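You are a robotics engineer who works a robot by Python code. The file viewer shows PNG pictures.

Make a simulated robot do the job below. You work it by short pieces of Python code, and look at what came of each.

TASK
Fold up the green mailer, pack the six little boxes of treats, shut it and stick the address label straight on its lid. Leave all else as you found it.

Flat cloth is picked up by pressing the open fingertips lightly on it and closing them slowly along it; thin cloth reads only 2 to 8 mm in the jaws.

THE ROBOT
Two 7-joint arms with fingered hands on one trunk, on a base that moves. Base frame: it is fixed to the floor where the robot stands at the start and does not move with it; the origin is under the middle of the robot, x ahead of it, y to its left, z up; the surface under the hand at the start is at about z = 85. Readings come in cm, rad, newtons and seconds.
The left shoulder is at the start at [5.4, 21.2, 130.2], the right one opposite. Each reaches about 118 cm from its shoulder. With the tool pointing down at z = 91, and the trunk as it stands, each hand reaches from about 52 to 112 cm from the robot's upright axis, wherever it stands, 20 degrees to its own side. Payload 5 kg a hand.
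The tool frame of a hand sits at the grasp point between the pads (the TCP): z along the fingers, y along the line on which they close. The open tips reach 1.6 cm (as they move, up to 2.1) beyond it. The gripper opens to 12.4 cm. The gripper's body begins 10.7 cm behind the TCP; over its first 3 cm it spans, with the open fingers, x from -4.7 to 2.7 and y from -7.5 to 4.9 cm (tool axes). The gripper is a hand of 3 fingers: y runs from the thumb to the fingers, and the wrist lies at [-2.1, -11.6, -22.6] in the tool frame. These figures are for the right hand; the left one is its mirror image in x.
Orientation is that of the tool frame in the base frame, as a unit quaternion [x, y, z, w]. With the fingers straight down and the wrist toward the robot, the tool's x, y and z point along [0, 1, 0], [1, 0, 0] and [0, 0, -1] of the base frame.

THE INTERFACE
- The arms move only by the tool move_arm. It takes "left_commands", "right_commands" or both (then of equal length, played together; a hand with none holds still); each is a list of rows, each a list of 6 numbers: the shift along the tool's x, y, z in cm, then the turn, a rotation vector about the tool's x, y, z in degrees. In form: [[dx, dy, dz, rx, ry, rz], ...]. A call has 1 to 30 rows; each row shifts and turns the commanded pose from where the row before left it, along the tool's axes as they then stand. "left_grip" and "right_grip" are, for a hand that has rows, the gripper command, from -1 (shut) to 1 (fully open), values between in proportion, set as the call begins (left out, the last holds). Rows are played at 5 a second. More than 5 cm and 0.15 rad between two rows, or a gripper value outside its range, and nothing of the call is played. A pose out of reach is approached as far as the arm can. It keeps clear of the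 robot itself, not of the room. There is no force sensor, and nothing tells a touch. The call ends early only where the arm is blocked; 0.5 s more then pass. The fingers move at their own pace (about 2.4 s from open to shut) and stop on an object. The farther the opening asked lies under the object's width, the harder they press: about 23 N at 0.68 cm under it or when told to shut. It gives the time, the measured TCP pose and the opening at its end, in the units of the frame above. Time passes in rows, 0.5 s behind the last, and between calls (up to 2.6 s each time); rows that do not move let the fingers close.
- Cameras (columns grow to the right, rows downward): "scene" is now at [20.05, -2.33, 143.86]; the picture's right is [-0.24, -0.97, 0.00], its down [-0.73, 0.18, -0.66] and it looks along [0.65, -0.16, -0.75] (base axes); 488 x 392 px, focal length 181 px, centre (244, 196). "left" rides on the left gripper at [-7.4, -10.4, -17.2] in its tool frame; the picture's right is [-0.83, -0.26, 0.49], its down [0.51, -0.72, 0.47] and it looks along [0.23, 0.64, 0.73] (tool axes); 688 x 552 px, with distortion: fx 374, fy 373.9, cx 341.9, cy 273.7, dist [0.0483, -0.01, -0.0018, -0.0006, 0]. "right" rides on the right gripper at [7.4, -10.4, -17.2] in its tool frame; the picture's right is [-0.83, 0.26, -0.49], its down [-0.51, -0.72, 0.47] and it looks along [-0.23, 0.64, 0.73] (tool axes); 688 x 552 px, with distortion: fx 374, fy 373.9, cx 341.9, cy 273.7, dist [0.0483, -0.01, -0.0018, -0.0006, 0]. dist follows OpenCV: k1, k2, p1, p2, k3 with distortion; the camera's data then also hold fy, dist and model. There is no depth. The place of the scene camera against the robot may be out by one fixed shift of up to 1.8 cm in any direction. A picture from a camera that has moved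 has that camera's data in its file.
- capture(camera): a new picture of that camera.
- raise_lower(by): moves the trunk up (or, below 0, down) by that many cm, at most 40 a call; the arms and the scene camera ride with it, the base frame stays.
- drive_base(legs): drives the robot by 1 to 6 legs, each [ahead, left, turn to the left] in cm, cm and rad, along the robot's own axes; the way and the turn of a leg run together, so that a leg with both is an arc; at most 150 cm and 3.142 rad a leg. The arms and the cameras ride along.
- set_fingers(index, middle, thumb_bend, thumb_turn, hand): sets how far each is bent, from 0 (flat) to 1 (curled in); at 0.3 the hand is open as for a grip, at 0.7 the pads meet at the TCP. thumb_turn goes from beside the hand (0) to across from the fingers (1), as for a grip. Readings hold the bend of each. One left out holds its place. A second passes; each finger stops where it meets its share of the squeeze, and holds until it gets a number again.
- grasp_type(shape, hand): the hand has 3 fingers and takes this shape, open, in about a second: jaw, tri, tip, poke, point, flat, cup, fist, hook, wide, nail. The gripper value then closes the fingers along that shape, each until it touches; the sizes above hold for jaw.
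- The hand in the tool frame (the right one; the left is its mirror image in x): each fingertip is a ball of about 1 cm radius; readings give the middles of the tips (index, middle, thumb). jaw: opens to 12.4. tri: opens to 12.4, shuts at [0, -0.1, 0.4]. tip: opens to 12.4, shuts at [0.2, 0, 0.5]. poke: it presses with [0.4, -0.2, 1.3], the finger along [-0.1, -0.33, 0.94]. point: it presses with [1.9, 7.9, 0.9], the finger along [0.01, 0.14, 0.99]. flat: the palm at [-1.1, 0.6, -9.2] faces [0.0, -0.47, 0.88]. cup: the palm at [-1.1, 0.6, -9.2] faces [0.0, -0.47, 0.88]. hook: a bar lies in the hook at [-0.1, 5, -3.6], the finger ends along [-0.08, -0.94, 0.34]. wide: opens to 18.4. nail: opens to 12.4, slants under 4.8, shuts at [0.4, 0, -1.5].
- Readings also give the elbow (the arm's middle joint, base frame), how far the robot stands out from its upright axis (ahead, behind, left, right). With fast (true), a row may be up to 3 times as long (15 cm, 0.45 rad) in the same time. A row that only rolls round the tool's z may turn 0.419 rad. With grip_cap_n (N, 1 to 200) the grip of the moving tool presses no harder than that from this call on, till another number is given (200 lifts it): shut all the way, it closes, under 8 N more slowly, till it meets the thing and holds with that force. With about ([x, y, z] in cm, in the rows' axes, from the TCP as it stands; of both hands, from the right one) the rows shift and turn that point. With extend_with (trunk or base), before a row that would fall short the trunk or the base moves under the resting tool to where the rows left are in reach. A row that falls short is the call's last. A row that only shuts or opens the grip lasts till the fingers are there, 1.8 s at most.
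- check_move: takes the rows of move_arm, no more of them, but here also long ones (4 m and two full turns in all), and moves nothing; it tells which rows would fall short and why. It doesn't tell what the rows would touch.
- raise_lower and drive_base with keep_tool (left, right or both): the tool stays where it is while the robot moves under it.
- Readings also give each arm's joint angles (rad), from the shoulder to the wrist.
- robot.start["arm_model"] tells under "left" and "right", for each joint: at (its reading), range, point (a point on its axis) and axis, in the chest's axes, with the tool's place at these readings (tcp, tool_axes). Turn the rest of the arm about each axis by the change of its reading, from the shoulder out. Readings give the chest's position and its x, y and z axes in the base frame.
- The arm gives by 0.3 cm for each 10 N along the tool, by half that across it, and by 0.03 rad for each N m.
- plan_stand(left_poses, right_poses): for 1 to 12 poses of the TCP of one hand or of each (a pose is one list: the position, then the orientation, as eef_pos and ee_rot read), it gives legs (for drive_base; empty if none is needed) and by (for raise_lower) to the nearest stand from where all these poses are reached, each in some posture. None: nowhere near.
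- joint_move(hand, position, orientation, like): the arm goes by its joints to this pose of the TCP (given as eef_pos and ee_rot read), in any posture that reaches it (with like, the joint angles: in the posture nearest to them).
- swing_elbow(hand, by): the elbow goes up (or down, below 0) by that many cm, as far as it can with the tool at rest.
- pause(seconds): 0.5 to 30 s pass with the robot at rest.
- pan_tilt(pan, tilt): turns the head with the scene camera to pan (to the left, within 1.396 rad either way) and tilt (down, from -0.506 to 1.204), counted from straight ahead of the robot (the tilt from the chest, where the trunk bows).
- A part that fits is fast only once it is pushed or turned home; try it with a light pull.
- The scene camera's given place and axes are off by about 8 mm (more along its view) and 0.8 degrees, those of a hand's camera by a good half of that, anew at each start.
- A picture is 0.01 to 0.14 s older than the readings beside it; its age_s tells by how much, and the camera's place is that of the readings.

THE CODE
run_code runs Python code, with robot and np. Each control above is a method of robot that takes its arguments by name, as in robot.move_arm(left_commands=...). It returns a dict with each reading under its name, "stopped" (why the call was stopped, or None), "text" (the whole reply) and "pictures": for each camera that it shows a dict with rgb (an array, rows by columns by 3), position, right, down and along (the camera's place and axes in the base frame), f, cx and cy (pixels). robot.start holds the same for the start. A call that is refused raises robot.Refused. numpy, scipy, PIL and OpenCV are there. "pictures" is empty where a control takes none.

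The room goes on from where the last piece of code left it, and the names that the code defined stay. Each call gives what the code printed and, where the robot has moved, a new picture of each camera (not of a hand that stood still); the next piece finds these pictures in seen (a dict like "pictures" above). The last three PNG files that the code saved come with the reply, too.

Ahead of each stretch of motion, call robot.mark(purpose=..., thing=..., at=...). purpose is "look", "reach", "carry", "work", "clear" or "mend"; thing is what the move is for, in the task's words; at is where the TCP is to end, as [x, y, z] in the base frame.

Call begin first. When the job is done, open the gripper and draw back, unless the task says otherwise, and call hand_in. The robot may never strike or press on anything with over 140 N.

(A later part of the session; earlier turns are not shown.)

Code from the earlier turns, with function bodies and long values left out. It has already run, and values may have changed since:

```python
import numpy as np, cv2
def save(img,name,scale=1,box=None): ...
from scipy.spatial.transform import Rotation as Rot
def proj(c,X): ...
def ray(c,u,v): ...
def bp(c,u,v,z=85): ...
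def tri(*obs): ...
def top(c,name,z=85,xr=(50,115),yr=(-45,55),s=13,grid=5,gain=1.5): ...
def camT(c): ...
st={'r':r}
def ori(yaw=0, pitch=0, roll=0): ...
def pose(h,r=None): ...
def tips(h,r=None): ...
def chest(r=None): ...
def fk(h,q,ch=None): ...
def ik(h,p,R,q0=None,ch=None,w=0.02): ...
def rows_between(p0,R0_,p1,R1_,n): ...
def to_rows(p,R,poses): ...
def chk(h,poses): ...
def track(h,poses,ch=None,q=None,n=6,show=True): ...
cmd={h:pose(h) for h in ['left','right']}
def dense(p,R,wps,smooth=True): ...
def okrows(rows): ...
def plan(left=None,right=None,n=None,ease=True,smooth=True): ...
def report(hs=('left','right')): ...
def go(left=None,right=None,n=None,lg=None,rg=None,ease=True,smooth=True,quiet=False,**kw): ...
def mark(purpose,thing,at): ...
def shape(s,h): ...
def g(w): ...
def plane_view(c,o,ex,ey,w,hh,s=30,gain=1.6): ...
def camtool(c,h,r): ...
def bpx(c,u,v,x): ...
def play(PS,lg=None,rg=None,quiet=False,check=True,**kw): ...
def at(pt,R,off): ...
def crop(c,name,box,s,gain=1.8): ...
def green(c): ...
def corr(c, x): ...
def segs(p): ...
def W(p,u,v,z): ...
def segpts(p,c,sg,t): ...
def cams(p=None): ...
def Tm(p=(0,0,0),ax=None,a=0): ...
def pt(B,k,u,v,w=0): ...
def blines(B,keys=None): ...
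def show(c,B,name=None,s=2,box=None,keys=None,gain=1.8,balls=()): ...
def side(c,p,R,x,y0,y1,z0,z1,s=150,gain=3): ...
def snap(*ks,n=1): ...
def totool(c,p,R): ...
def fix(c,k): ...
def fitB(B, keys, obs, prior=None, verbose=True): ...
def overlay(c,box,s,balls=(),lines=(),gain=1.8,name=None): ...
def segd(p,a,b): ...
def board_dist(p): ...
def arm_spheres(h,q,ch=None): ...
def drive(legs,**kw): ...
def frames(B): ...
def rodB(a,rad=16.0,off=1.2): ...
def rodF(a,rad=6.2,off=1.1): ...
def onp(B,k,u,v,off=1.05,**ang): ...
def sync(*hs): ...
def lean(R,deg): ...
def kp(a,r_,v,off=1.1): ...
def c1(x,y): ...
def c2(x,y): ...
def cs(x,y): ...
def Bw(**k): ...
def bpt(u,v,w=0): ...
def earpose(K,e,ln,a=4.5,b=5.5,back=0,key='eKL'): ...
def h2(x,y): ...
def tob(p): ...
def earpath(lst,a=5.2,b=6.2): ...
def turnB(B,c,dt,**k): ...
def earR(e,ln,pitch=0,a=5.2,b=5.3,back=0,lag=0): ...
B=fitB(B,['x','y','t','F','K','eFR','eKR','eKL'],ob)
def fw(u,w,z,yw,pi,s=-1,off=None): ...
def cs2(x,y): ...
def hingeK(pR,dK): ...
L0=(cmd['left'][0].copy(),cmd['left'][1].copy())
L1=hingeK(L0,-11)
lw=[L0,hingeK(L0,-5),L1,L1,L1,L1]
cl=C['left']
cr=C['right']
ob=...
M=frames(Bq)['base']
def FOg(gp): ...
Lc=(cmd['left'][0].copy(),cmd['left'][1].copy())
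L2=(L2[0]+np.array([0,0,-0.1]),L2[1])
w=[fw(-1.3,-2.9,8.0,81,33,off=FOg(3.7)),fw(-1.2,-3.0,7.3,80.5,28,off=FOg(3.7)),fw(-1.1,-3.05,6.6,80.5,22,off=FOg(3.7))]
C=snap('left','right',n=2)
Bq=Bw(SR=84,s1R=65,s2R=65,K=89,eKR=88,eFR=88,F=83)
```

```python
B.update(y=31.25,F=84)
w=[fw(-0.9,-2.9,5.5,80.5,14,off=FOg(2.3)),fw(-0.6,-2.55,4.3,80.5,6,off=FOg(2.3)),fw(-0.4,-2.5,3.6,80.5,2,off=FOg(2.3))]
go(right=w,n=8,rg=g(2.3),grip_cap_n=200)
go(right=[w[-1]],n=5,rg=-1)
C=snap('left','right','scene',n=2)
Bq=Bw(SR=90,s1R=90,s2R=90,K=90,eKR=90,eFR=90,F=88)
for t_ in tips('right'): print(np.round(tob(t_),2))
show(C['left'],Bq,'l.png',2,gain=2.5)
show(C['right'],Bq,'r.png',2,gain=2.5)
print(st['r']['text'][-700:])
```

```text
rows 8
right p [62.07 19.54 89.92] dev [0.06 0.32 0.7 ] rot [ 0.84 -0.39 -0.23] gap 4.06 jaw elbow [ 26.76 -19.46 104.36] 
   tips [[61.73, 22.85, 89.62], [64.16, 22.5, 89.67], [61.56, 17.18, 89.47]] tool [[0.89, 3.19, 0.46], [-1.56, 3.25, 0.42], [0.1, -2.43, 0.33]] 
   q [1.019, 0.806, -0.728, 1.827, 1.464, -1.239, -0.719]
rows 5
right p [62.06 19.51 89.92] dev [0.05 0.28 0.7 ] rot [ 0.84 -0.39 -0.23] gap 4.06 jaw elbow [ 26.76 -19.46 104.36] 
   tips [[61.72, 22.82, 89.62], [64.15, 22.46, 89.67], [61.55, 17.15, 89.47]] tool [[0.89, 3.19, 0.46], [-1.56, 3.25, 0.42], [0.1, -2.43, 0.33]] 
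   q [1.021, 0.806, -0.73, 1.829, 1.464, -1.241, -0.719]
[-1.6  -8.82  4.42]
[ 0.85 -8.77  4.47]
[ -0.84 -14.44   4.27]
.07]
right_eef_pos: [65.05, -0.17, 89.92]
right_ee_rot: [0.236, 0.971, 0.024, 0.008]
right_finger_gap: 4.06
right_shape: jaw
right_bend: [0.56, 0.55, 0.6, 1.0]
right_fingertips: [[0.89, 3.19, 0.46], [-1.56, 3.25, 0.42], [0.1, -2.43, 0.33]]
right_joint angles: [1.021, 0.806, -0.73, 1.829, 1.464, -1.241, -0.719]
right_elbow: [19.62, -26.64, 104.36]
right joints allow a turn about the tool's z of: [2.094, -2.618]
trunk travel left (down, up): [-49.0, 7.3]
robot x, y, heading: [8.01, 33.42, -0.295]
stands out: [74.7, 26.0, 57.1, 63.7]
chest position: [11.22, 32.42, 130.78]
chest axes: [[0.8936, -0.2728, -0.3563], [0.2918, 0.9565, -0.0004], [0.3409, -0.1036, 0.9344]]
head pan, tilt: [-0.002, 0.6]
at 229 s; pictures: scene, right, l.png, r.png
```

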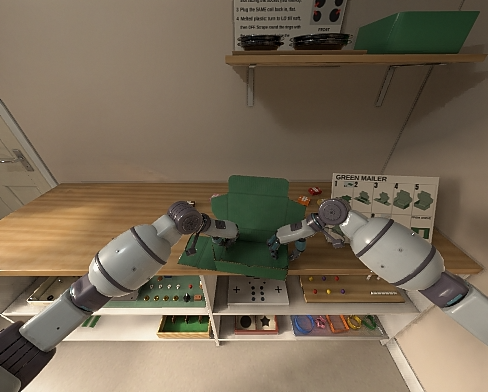

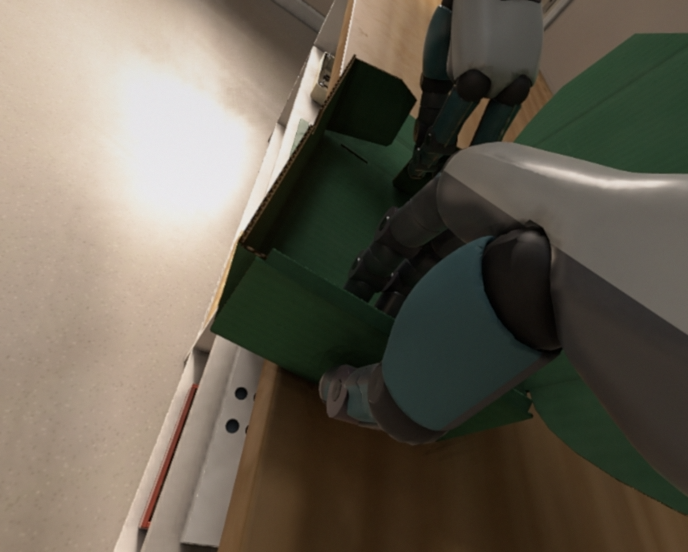

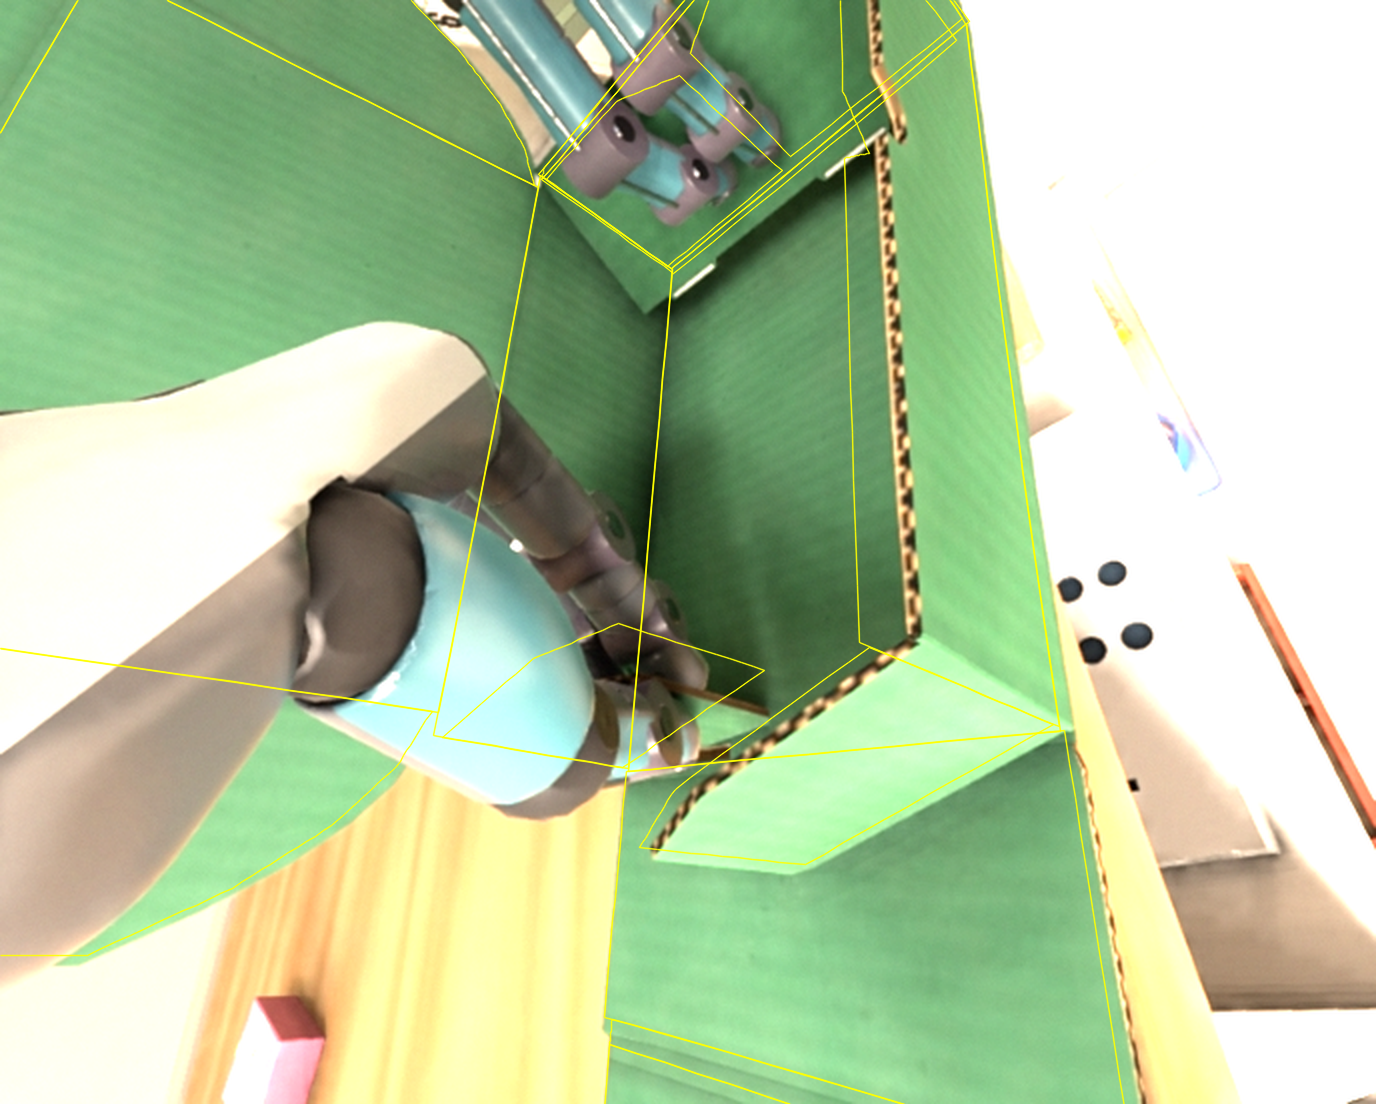

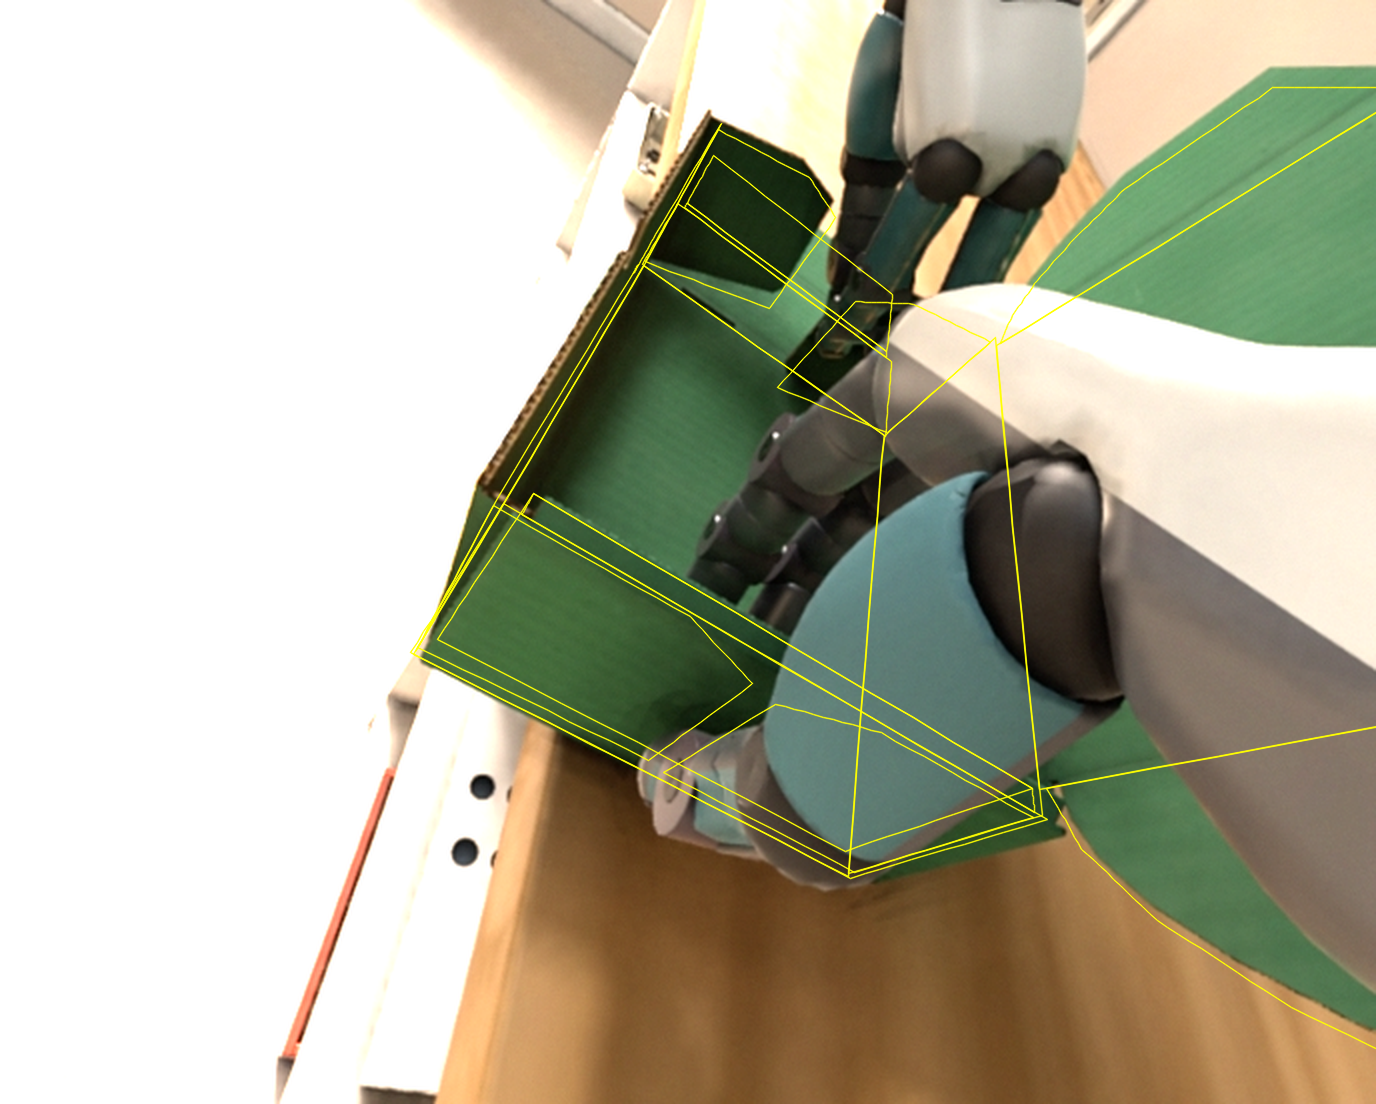

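```python
r=robot.set_fingers(index=0.72,middle=0.72,thumb_bend=0.70,hand='right'); st['r']=r
print(r['stopped'], r['right_bend'], r['right_finger_gap']); print(r['text'][:400])
report(['right'])
C=snap('left','right',n=2)
for t_ in tips('right'): print(np.round(tob(t_),2))
show(C['left'],Bq,'l.png',2,gain=2.5)
show(C['right'],Bq,'r.png',2,gain=2.5)
```

```text
None [0.54, 0.54, 0.72, 1.0] 3.24
clock: 232.2
left_eef_pos: [78.0, 19.46, 89.56]
left_ee_rot: [0.986, -0.012, 0.166, 0.026]
left_finger_gap: 0.0
left_shape: jaw
left_bend: [0.71, 0.7, 0.7, 1.0]
left_fingertips: [[-0.88, 0.32, 0.43], [1.59, 0.98, 0.3], [0.12, -1.17, 0.42]]
left_joint angles: [1.012, 0.635, -0.757, 1.871, 0.984, -1.117, -0.588]
left_elbow: [52.05, 69.85, 100.07]
right_eef_pos: [65.0, -0.43, 89.83]
right_ee_rot: [0.
right p [62.09 19.24 89.83] dev [0.08 0.02 0.61] rot [ 0.85 -0.5  -0.23] gap 3.24 fingers elbow [ 26.63 -19.64 104.45] 
   tips [[61.81, 22.58, 89.33], [64.27, 22.28, 89.2], [61.8, 17.9, 89.31]] tool [[0.84, 3.21, 0.66], [-1.63, 3.32, 0.81], [0.06, -1.4, 0.45]] 
   q [1.019, 0.808, -0.728, 1.829, 1.464, -1.241, -0.721]
[-1.48 -9.04  4.13]
[ 0.99 -8.93  4.  ]
[ -0.72 -13.66   4.11]
at 232 s; pictures: scene, right, l.png, r.png
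```

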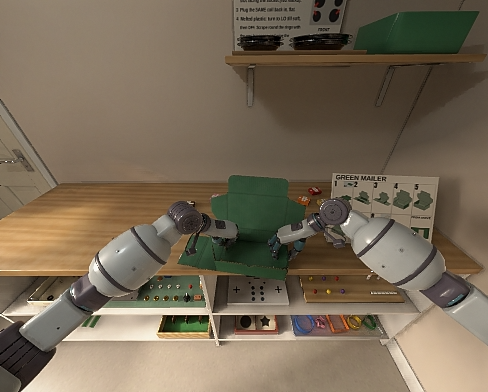

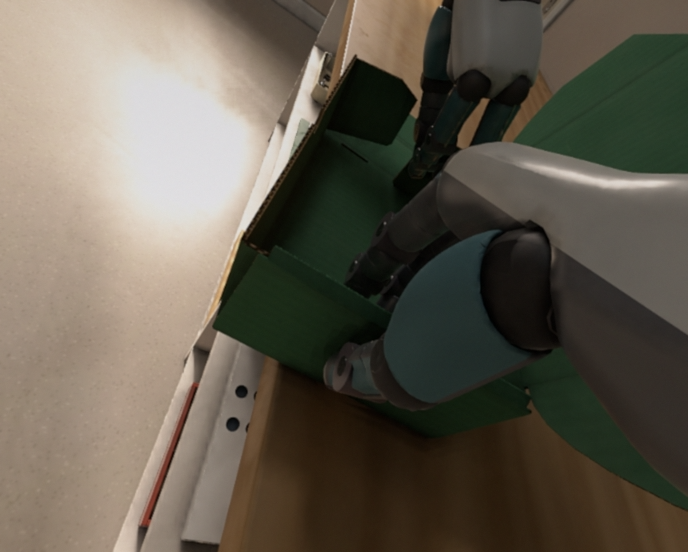

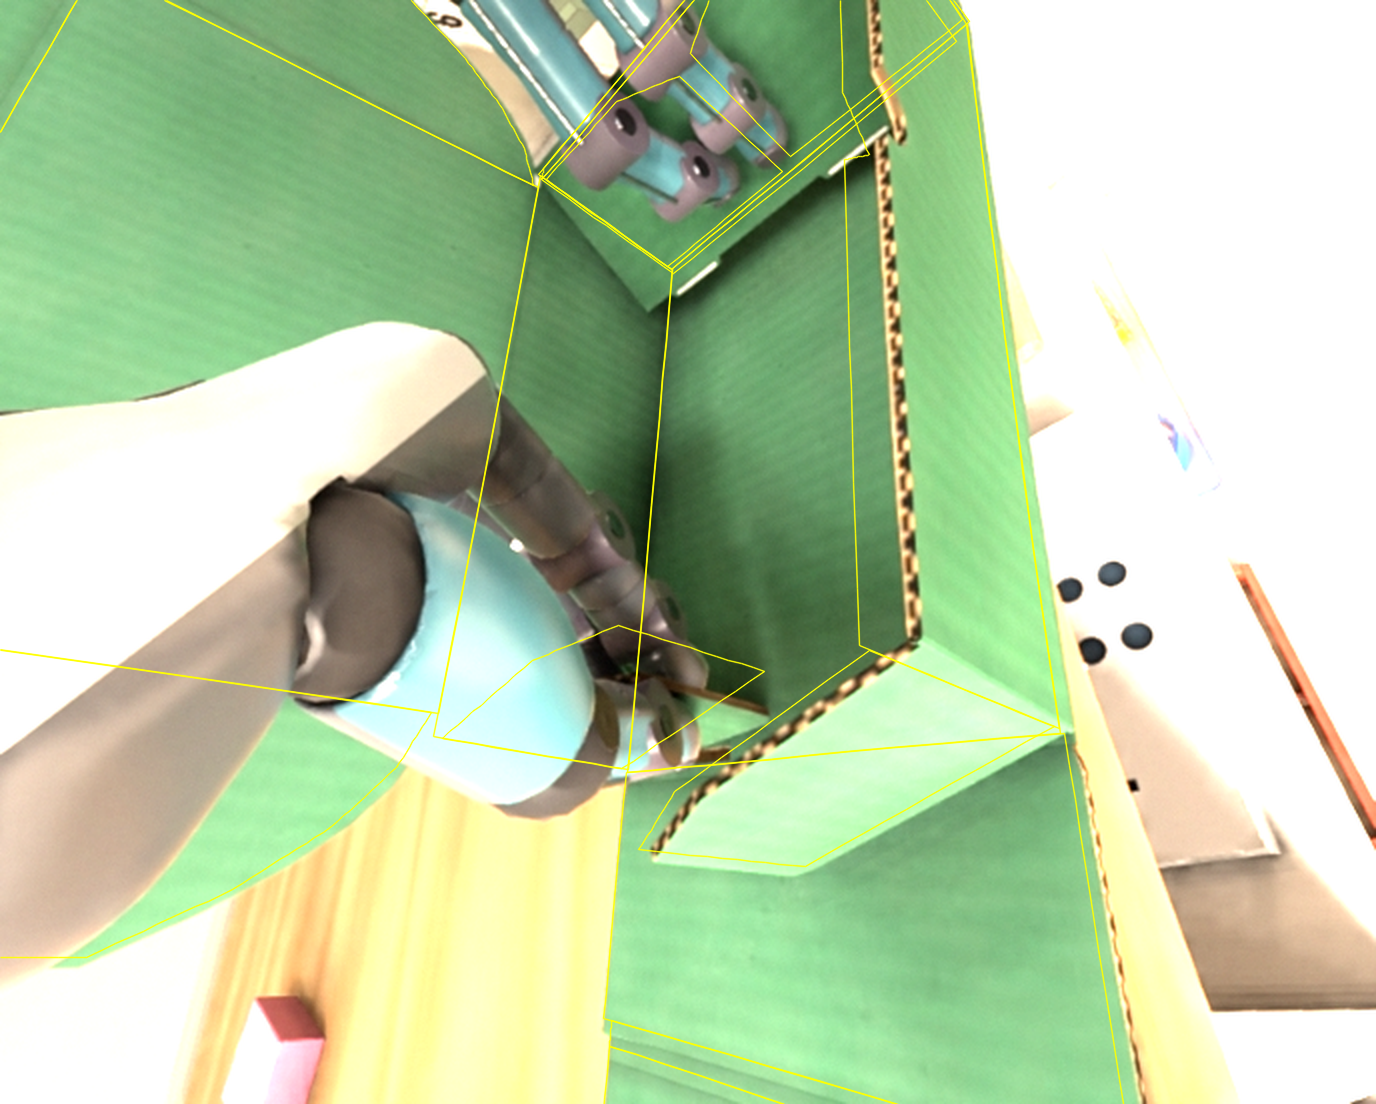

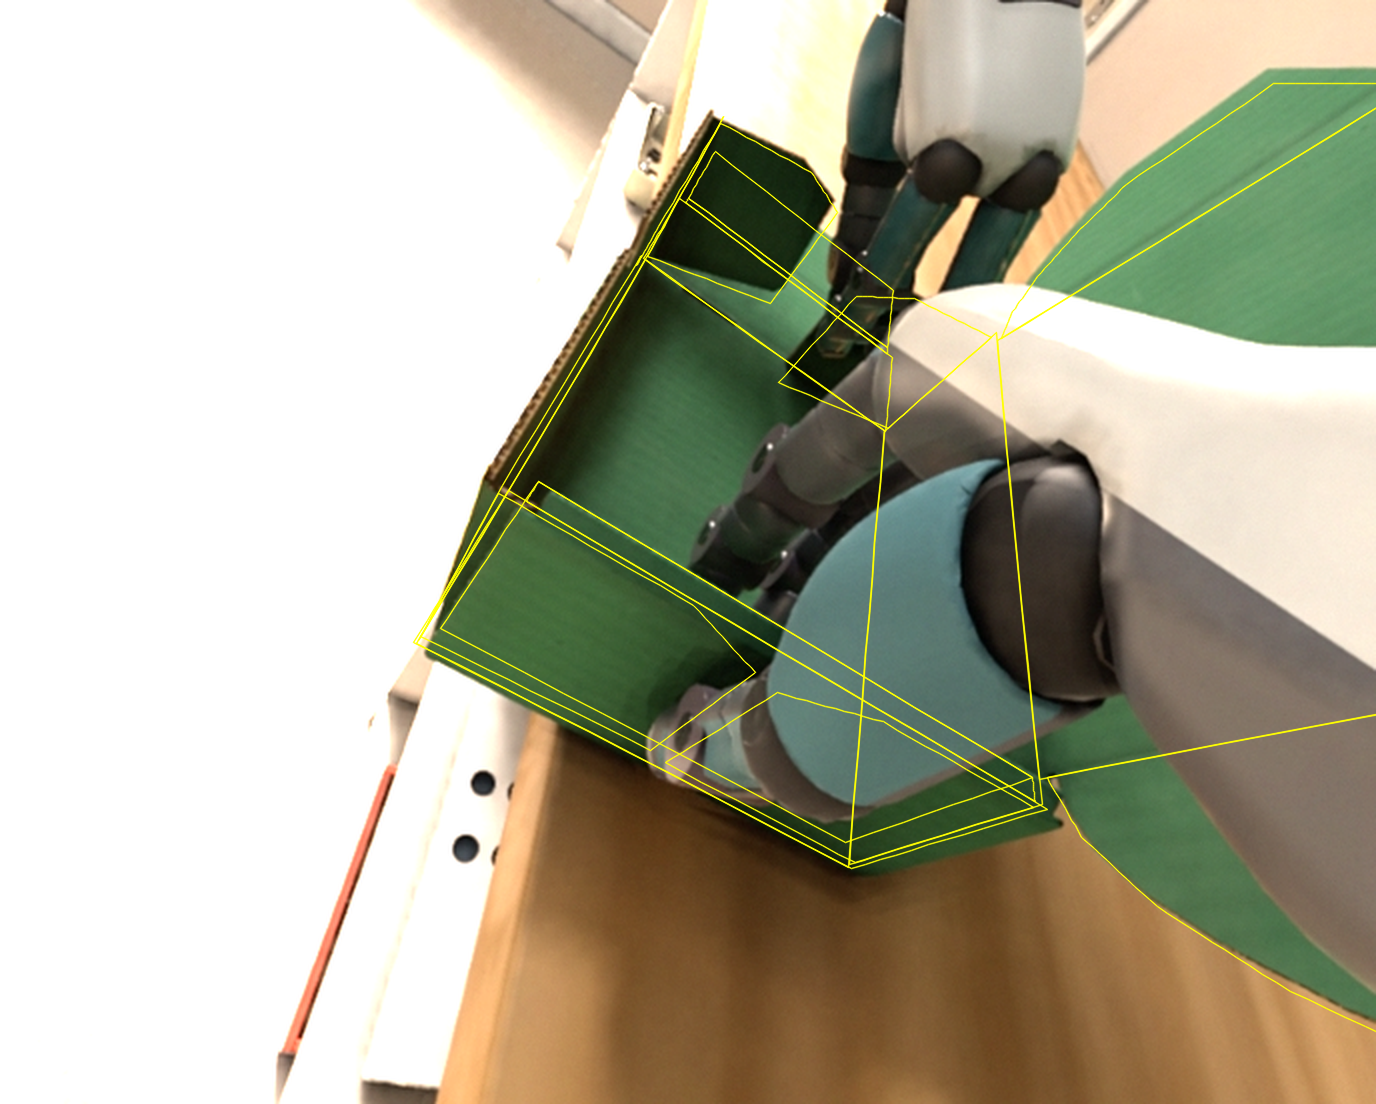

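```python
C=snap('left','right','scene',n=4)
cl=C['left'];cr=C['right']
crop(C['right'],'r.png',(205,215,345,345),9,5)
crop(C['right'],'r2.png',(470,365,570,445),11,5)
crop(C['left'],'l.png',(250,40,470,180),6,4)
```

```text
at 232 s; pictures: r.png, r2.png, l.png
```

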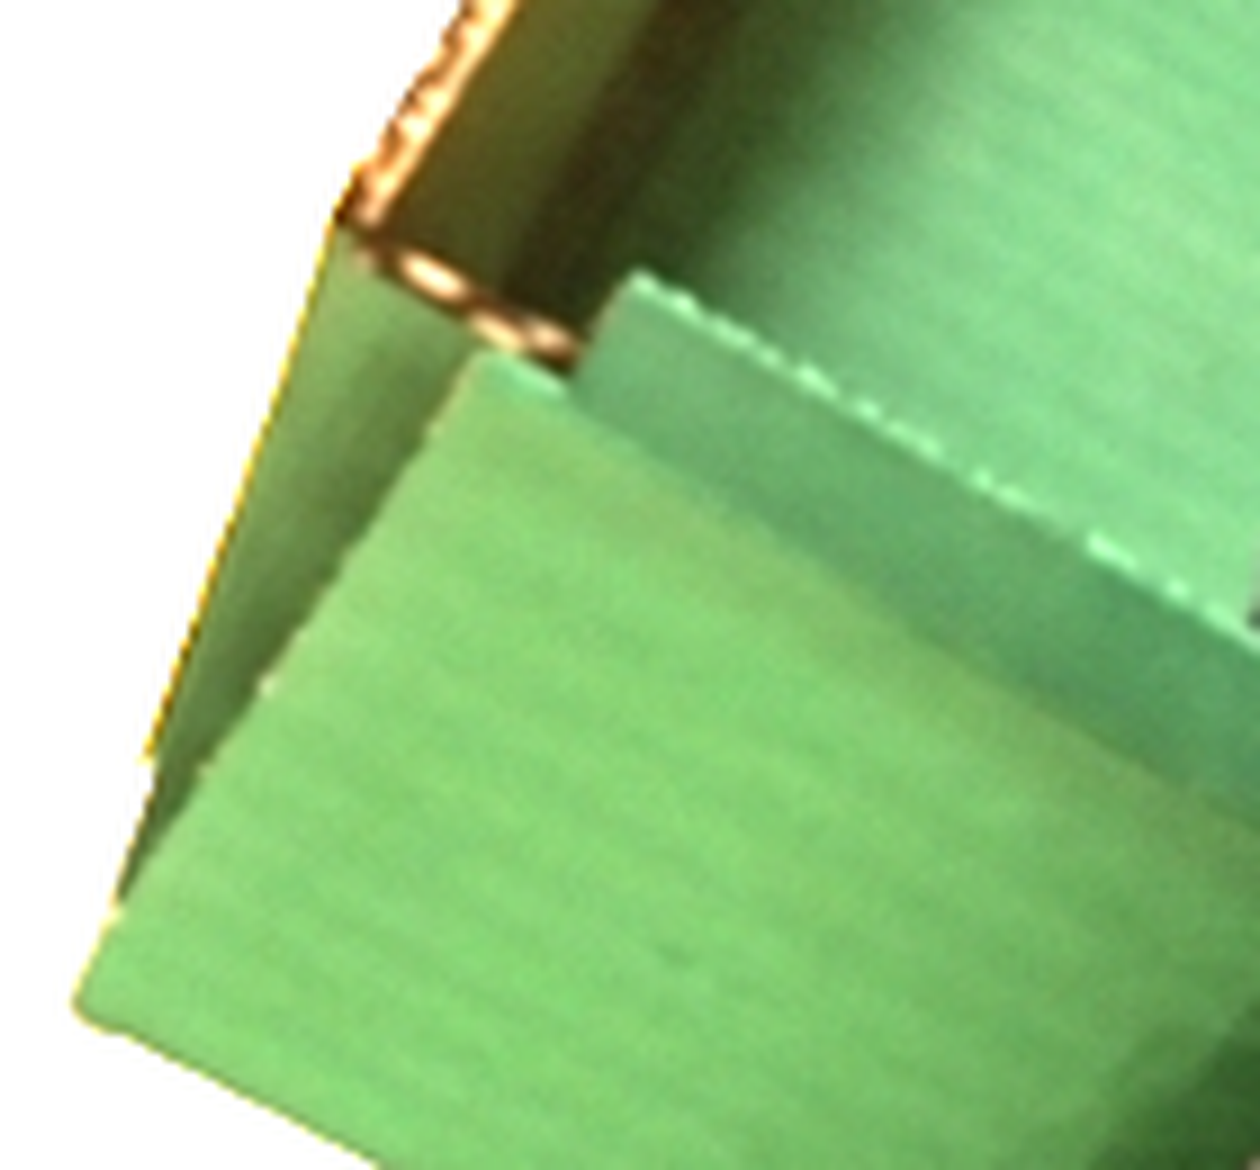

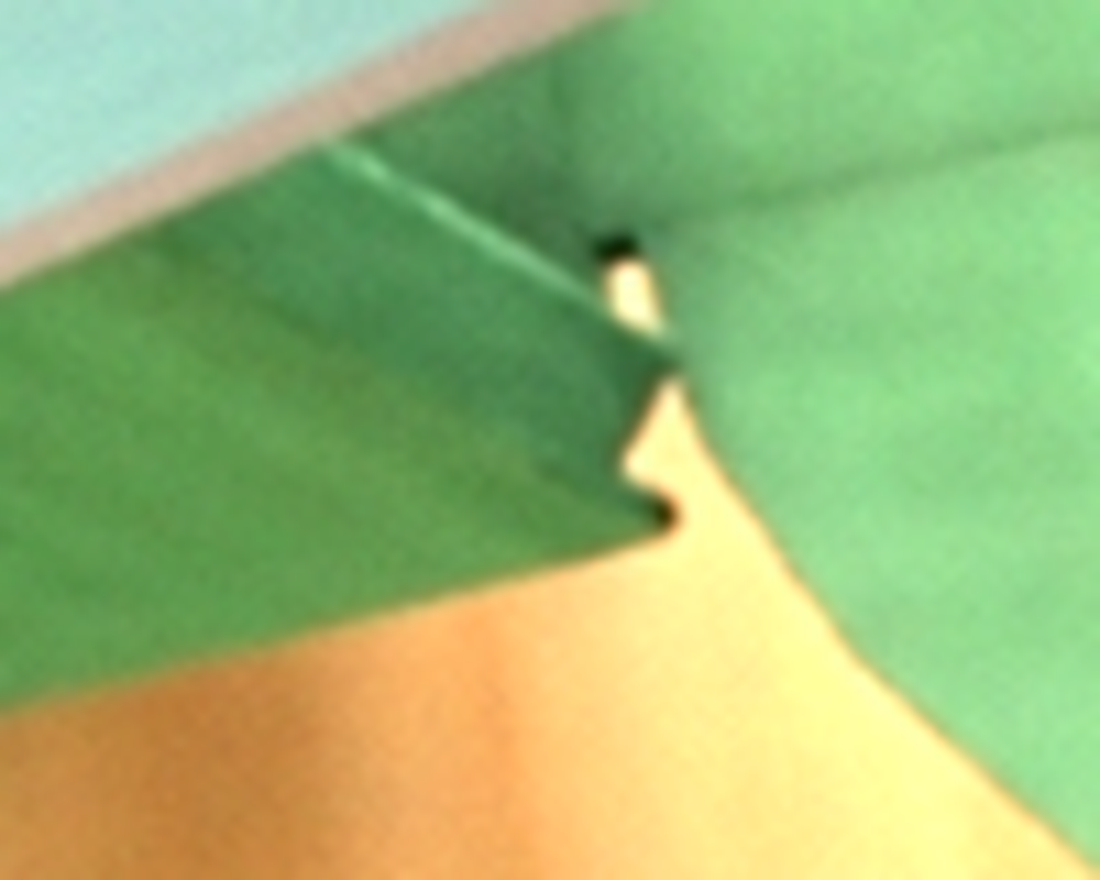

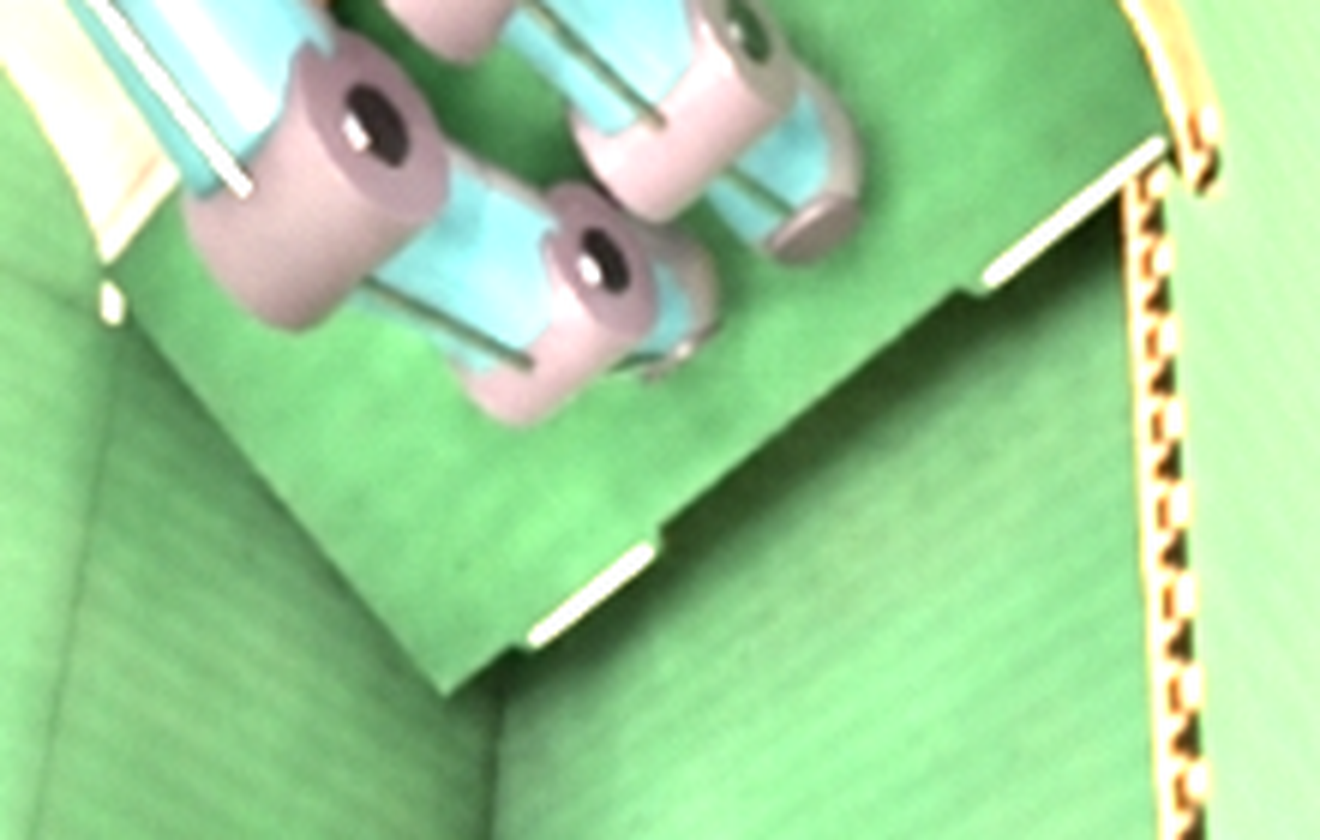

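```python
def z1(x,y): return (205+x/9-0.5,215+y/9-0.5)
def z2(x,y): return (470+x/11-0.5,365+y/11-0.5)
def z3(x,y): return (250+x/6-0.5,40+y/6-0.5)
ob=[(cr,'base',-8.1,-12.6,*z1(78,1000)),(cr,'SR',-8.2,-7.9,*z1(480,356)),(cr,'s1R',-7.75,0,*z1(568,392)),(cr,'s1R',-7.75,-0.7,*z1(636,272)),(cr,'F',-7.84,-12.5,*z1(345,212)),
(cr,'SR',8.2,-7.9,*z2(678,522)),(cr,'s1R',7.75,0,*z2(622,468)),(cr,'s1R',7.75,-0.7,*z2(680,355)),(cr,'F',-7.84,12.5,*h2(713,112)),(cr,'base',8.1,-12.6,*h2(852,872)),
(cl,'s2R',7.65,-7.75,*z3(445,693)),(cl,'s2R',-4.3+1.55,-8.0,*z3(985,287)),(cl,'s1R',7.75,-0.7,*z3(108,268)),(cl,'F',-7.84,12.5,*h2(918,640)),(cl,'base',-8.1,12.6,*h2(1072,730)),(cl,'Lid',0,-11.75,*z3(108,322))]
Bq=fitB(Bw(SR=89,s1R=50,s2R=105,K=90,eKR=90,eFR=90,F=84),['x','y','z','t','F','K','SR','s1R','s2R'],ob)
show(cr,Bq,'r.png',9,(205,215,345,345),gain=5)
show(cl,Bq,'l.png',6,(250,40,470,180),gain=4)
M=frames(Bq)['s2R']
for t_ in tips('right'): print(np.round(np.linalg.inv(M)@np.r_[t_,1],2), np.round(np.linalg.inv(frames(Bq)['base'])@np.r_[t_,1],2))
```

```text
{'x': 64.94, 'y': 31.3, 'z': 85.24, 't': -8.72, 'F': 82.39, 'K': 93.01, 'SR': 87.32, 's1R': 47.47, 's2R': 110.6} res [ 0.1 -1.3 -0.3  0.9 -0.8  2.1 -0.1  1.7 -1.5  0.1 -2.4 -2.1 -3.4 -0.7 -1.8 -1.6 -1.9 -2.8  2.9 -3.  -0.2 -1.7 -3.5  0.1 -3.7  0.7 -9.1 -2.4 -6.4
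  0.8  1.   1. ]
[-1.78 -5.32 -1.29  1.  ] [-1.78 -9.09  4.09  1.  ]
[ 0.7  -5.46 -1.3   1.  ] [ 0.7  -9.02  3.96  1.  ]
[-1.08 -3.41  2.93  1.  ] [ -1.08 -13.72   4.07   1.  ]
at 232 s; pictures: r.png, l.png
```

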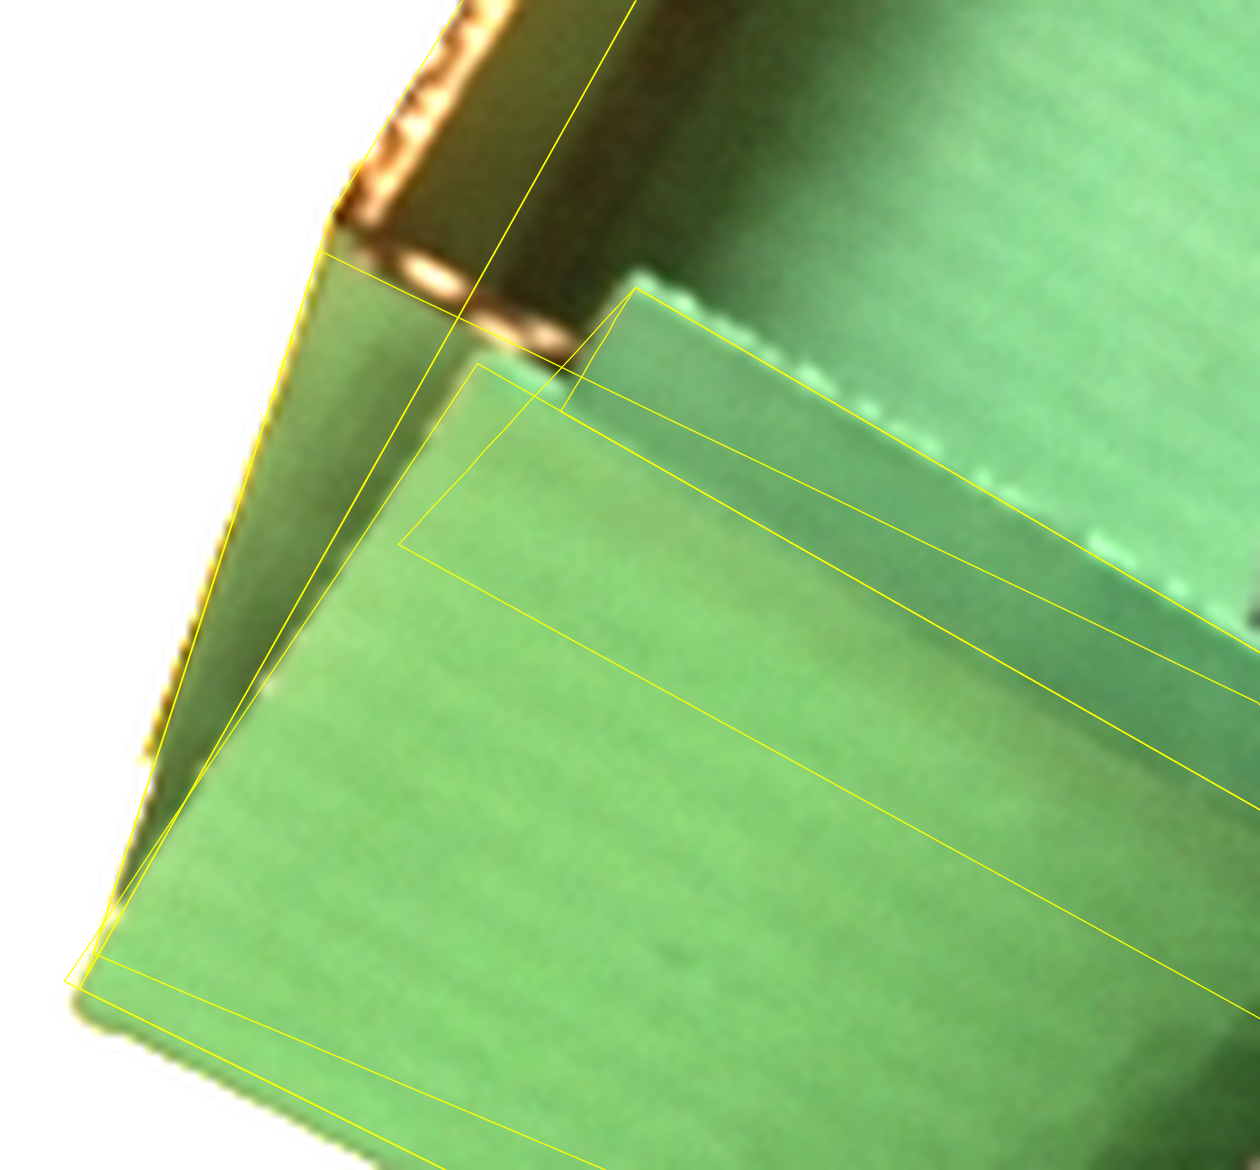

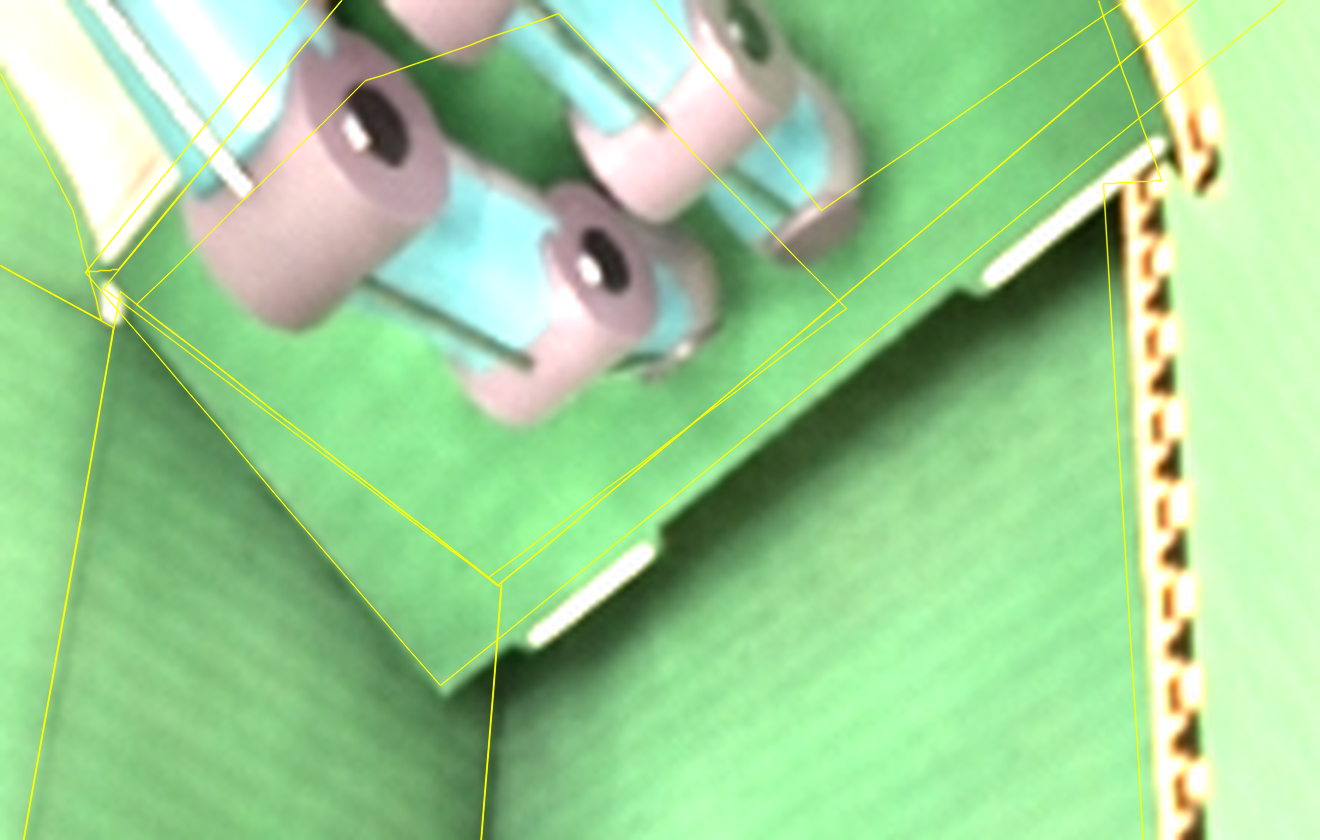

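```python
B.update(x=64.94,y=31.3,t=-8.9,F=82.4,K=91)
def setf(hand,**k):
    r=robot.set_fingers(hand=hand,**k); st['r']=r
    print(hand,r['stopped'],r[hand+'_bend'],r[hand+'_fingertips'])
MO=np.array([-1.58,3.27,0.45]); t0=B['t']
w=[at(bpt(0.5,-9.0,4.3),ori(78+t0,0,0),MO),at(bpt(0.2,-9.0,5.2),ori(55+t0,-5,0),MO),at(bpt(-0.3,-9.0,5.5),ori(22+t0,-8,0),MO)]
print(track('right',w)); print(chk('right',w))
for p,R in w: print('thumb',np.round(tob(p+R@np.array([0,-7.8,0.1])),1),'index',np.round(tob(p+R@np.array([0.85,3.2,0.45])),1),'midpip',np.round(tob(p+R@np.array([-1.6,5.8,-5])),1))
mark('mend','front wall of the mailer: push upright under the side fold',w[-1][0])
setf('right',index=0.55,middle=0.55,thumb_bend=0.26)
```

```text
right [61.4  19.84 89.95] err 0.00 q [ 1.01  0.82 -0.74  1.91  1.3  -1.21 -0.45] elbow [ 26.13 -19.96 104.2 ] wrist [ 59.26   8.27 112.5 ]
right [60.38 21.15 91.13] err 0.00 q [ 1.    0.79 -0.74  2.04  0.98 -1.32  0.1 ] elbow [ 26.48 -18.9  103.2 ] wrist [ 55.28  12.78 114.6 ]
right [59.8  23.27 91.6 ] err 0.00 q [ 0.98  0.67 -0.75  2.11  0.63 -1.61  0.71] elbow [ 28.05 -14.37  99.82] wrist [ 52.17  19.31 115.54]
[ 0.98  0.67 -0.75  2.11  0.63 -1.61  0.71]
every row is in reach
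right fingertips at the last pose, as now bent (base frame): [[67.1, 4.8, 89.8], [67.0, 2.3, 89.7], [62.5, 4.3, 90.7]]
thumb [ -3.3 -19.5   4.7] index [-1.9 -8.6  4.3] midpip [ 1.  -6.5  9.8]
thumb [ -7.4 -17.1   6.5] index [-1.8 -7.7  5.2] midpip [ 1.9 -6.6 10.4]
thumb [-11.  -11.6   7.4] index [-1.3 -6.8  5.5] midpip [ 2.7 -7.8 10.5]
right None [0.49, 0.53, 0.35, 1.0] [[0.74, 4.3, 0.45], [-1.48, 3.68, 0.37], [-0.93, -7.66, 0.01]]
at 233 s; pictures: scene, right
```

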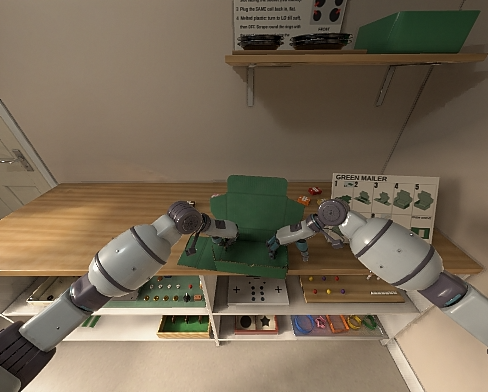

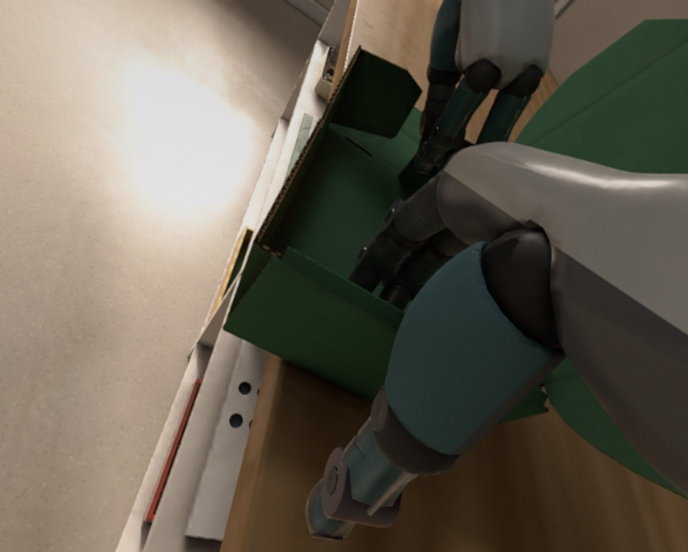

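```python
C=snap('left','right',n=2)
report()
for t_ in tips('right'): print(np.round(tob(t_),2))
Bq=Bw(SR=87,s1R=47,s2R=105,eKR=90,eFR=90)
show(C['left'],Bq,'l.png',2,gain=2.5)
show(C['right'],Bq,'r.png',2,gain=2.5)
```

```text
left p [68.66 42.18 89.74] dev [ 0.09 -0.14  0.57] rot [ 0.17  0.36 -0.13] gap 0.0 jaw elbow [28.71 82.33 99.75] 
   tips [[68.09, 41.66, 89.06], [70.46, 41.69, 90.02], [68.4, 43.37, 89.29]] tool [[-0.88, 0.32, 0.43], [1.59, 0.98, 0.3], [-0.06, -1.23, 0.4]] 
   q [1.012, 0.635, -0.757, 1.873, 0.983, -1.119, -0.586]
right p [61.98 19.47 89.34] dev [-0.02  0.25  0.12] rot [ 0.13 -0.21 -0.09] gap 10.49 fingers elbow [ 27.2  -19.32 104.05] 
   tips [[61.97, 23.85, 89.05], [64.06, 22.87, 89.11], [61.63, 11.77, 89.04]] tool [[0.74, 4.3, 0.45], [-1.48, 3.68, 0.37], [-0.93, -7.66, 0.01]] 
   q [1.021, 0.805, -0.737, 1.826, 1.454, -1.246, -0.717]
[-1.78 -7.82  3.85]
[ 0.43 -8.47  3.91]
[ -0.25 -19.81   3.84]
at 233 s; pictures: l.png, r.png
```

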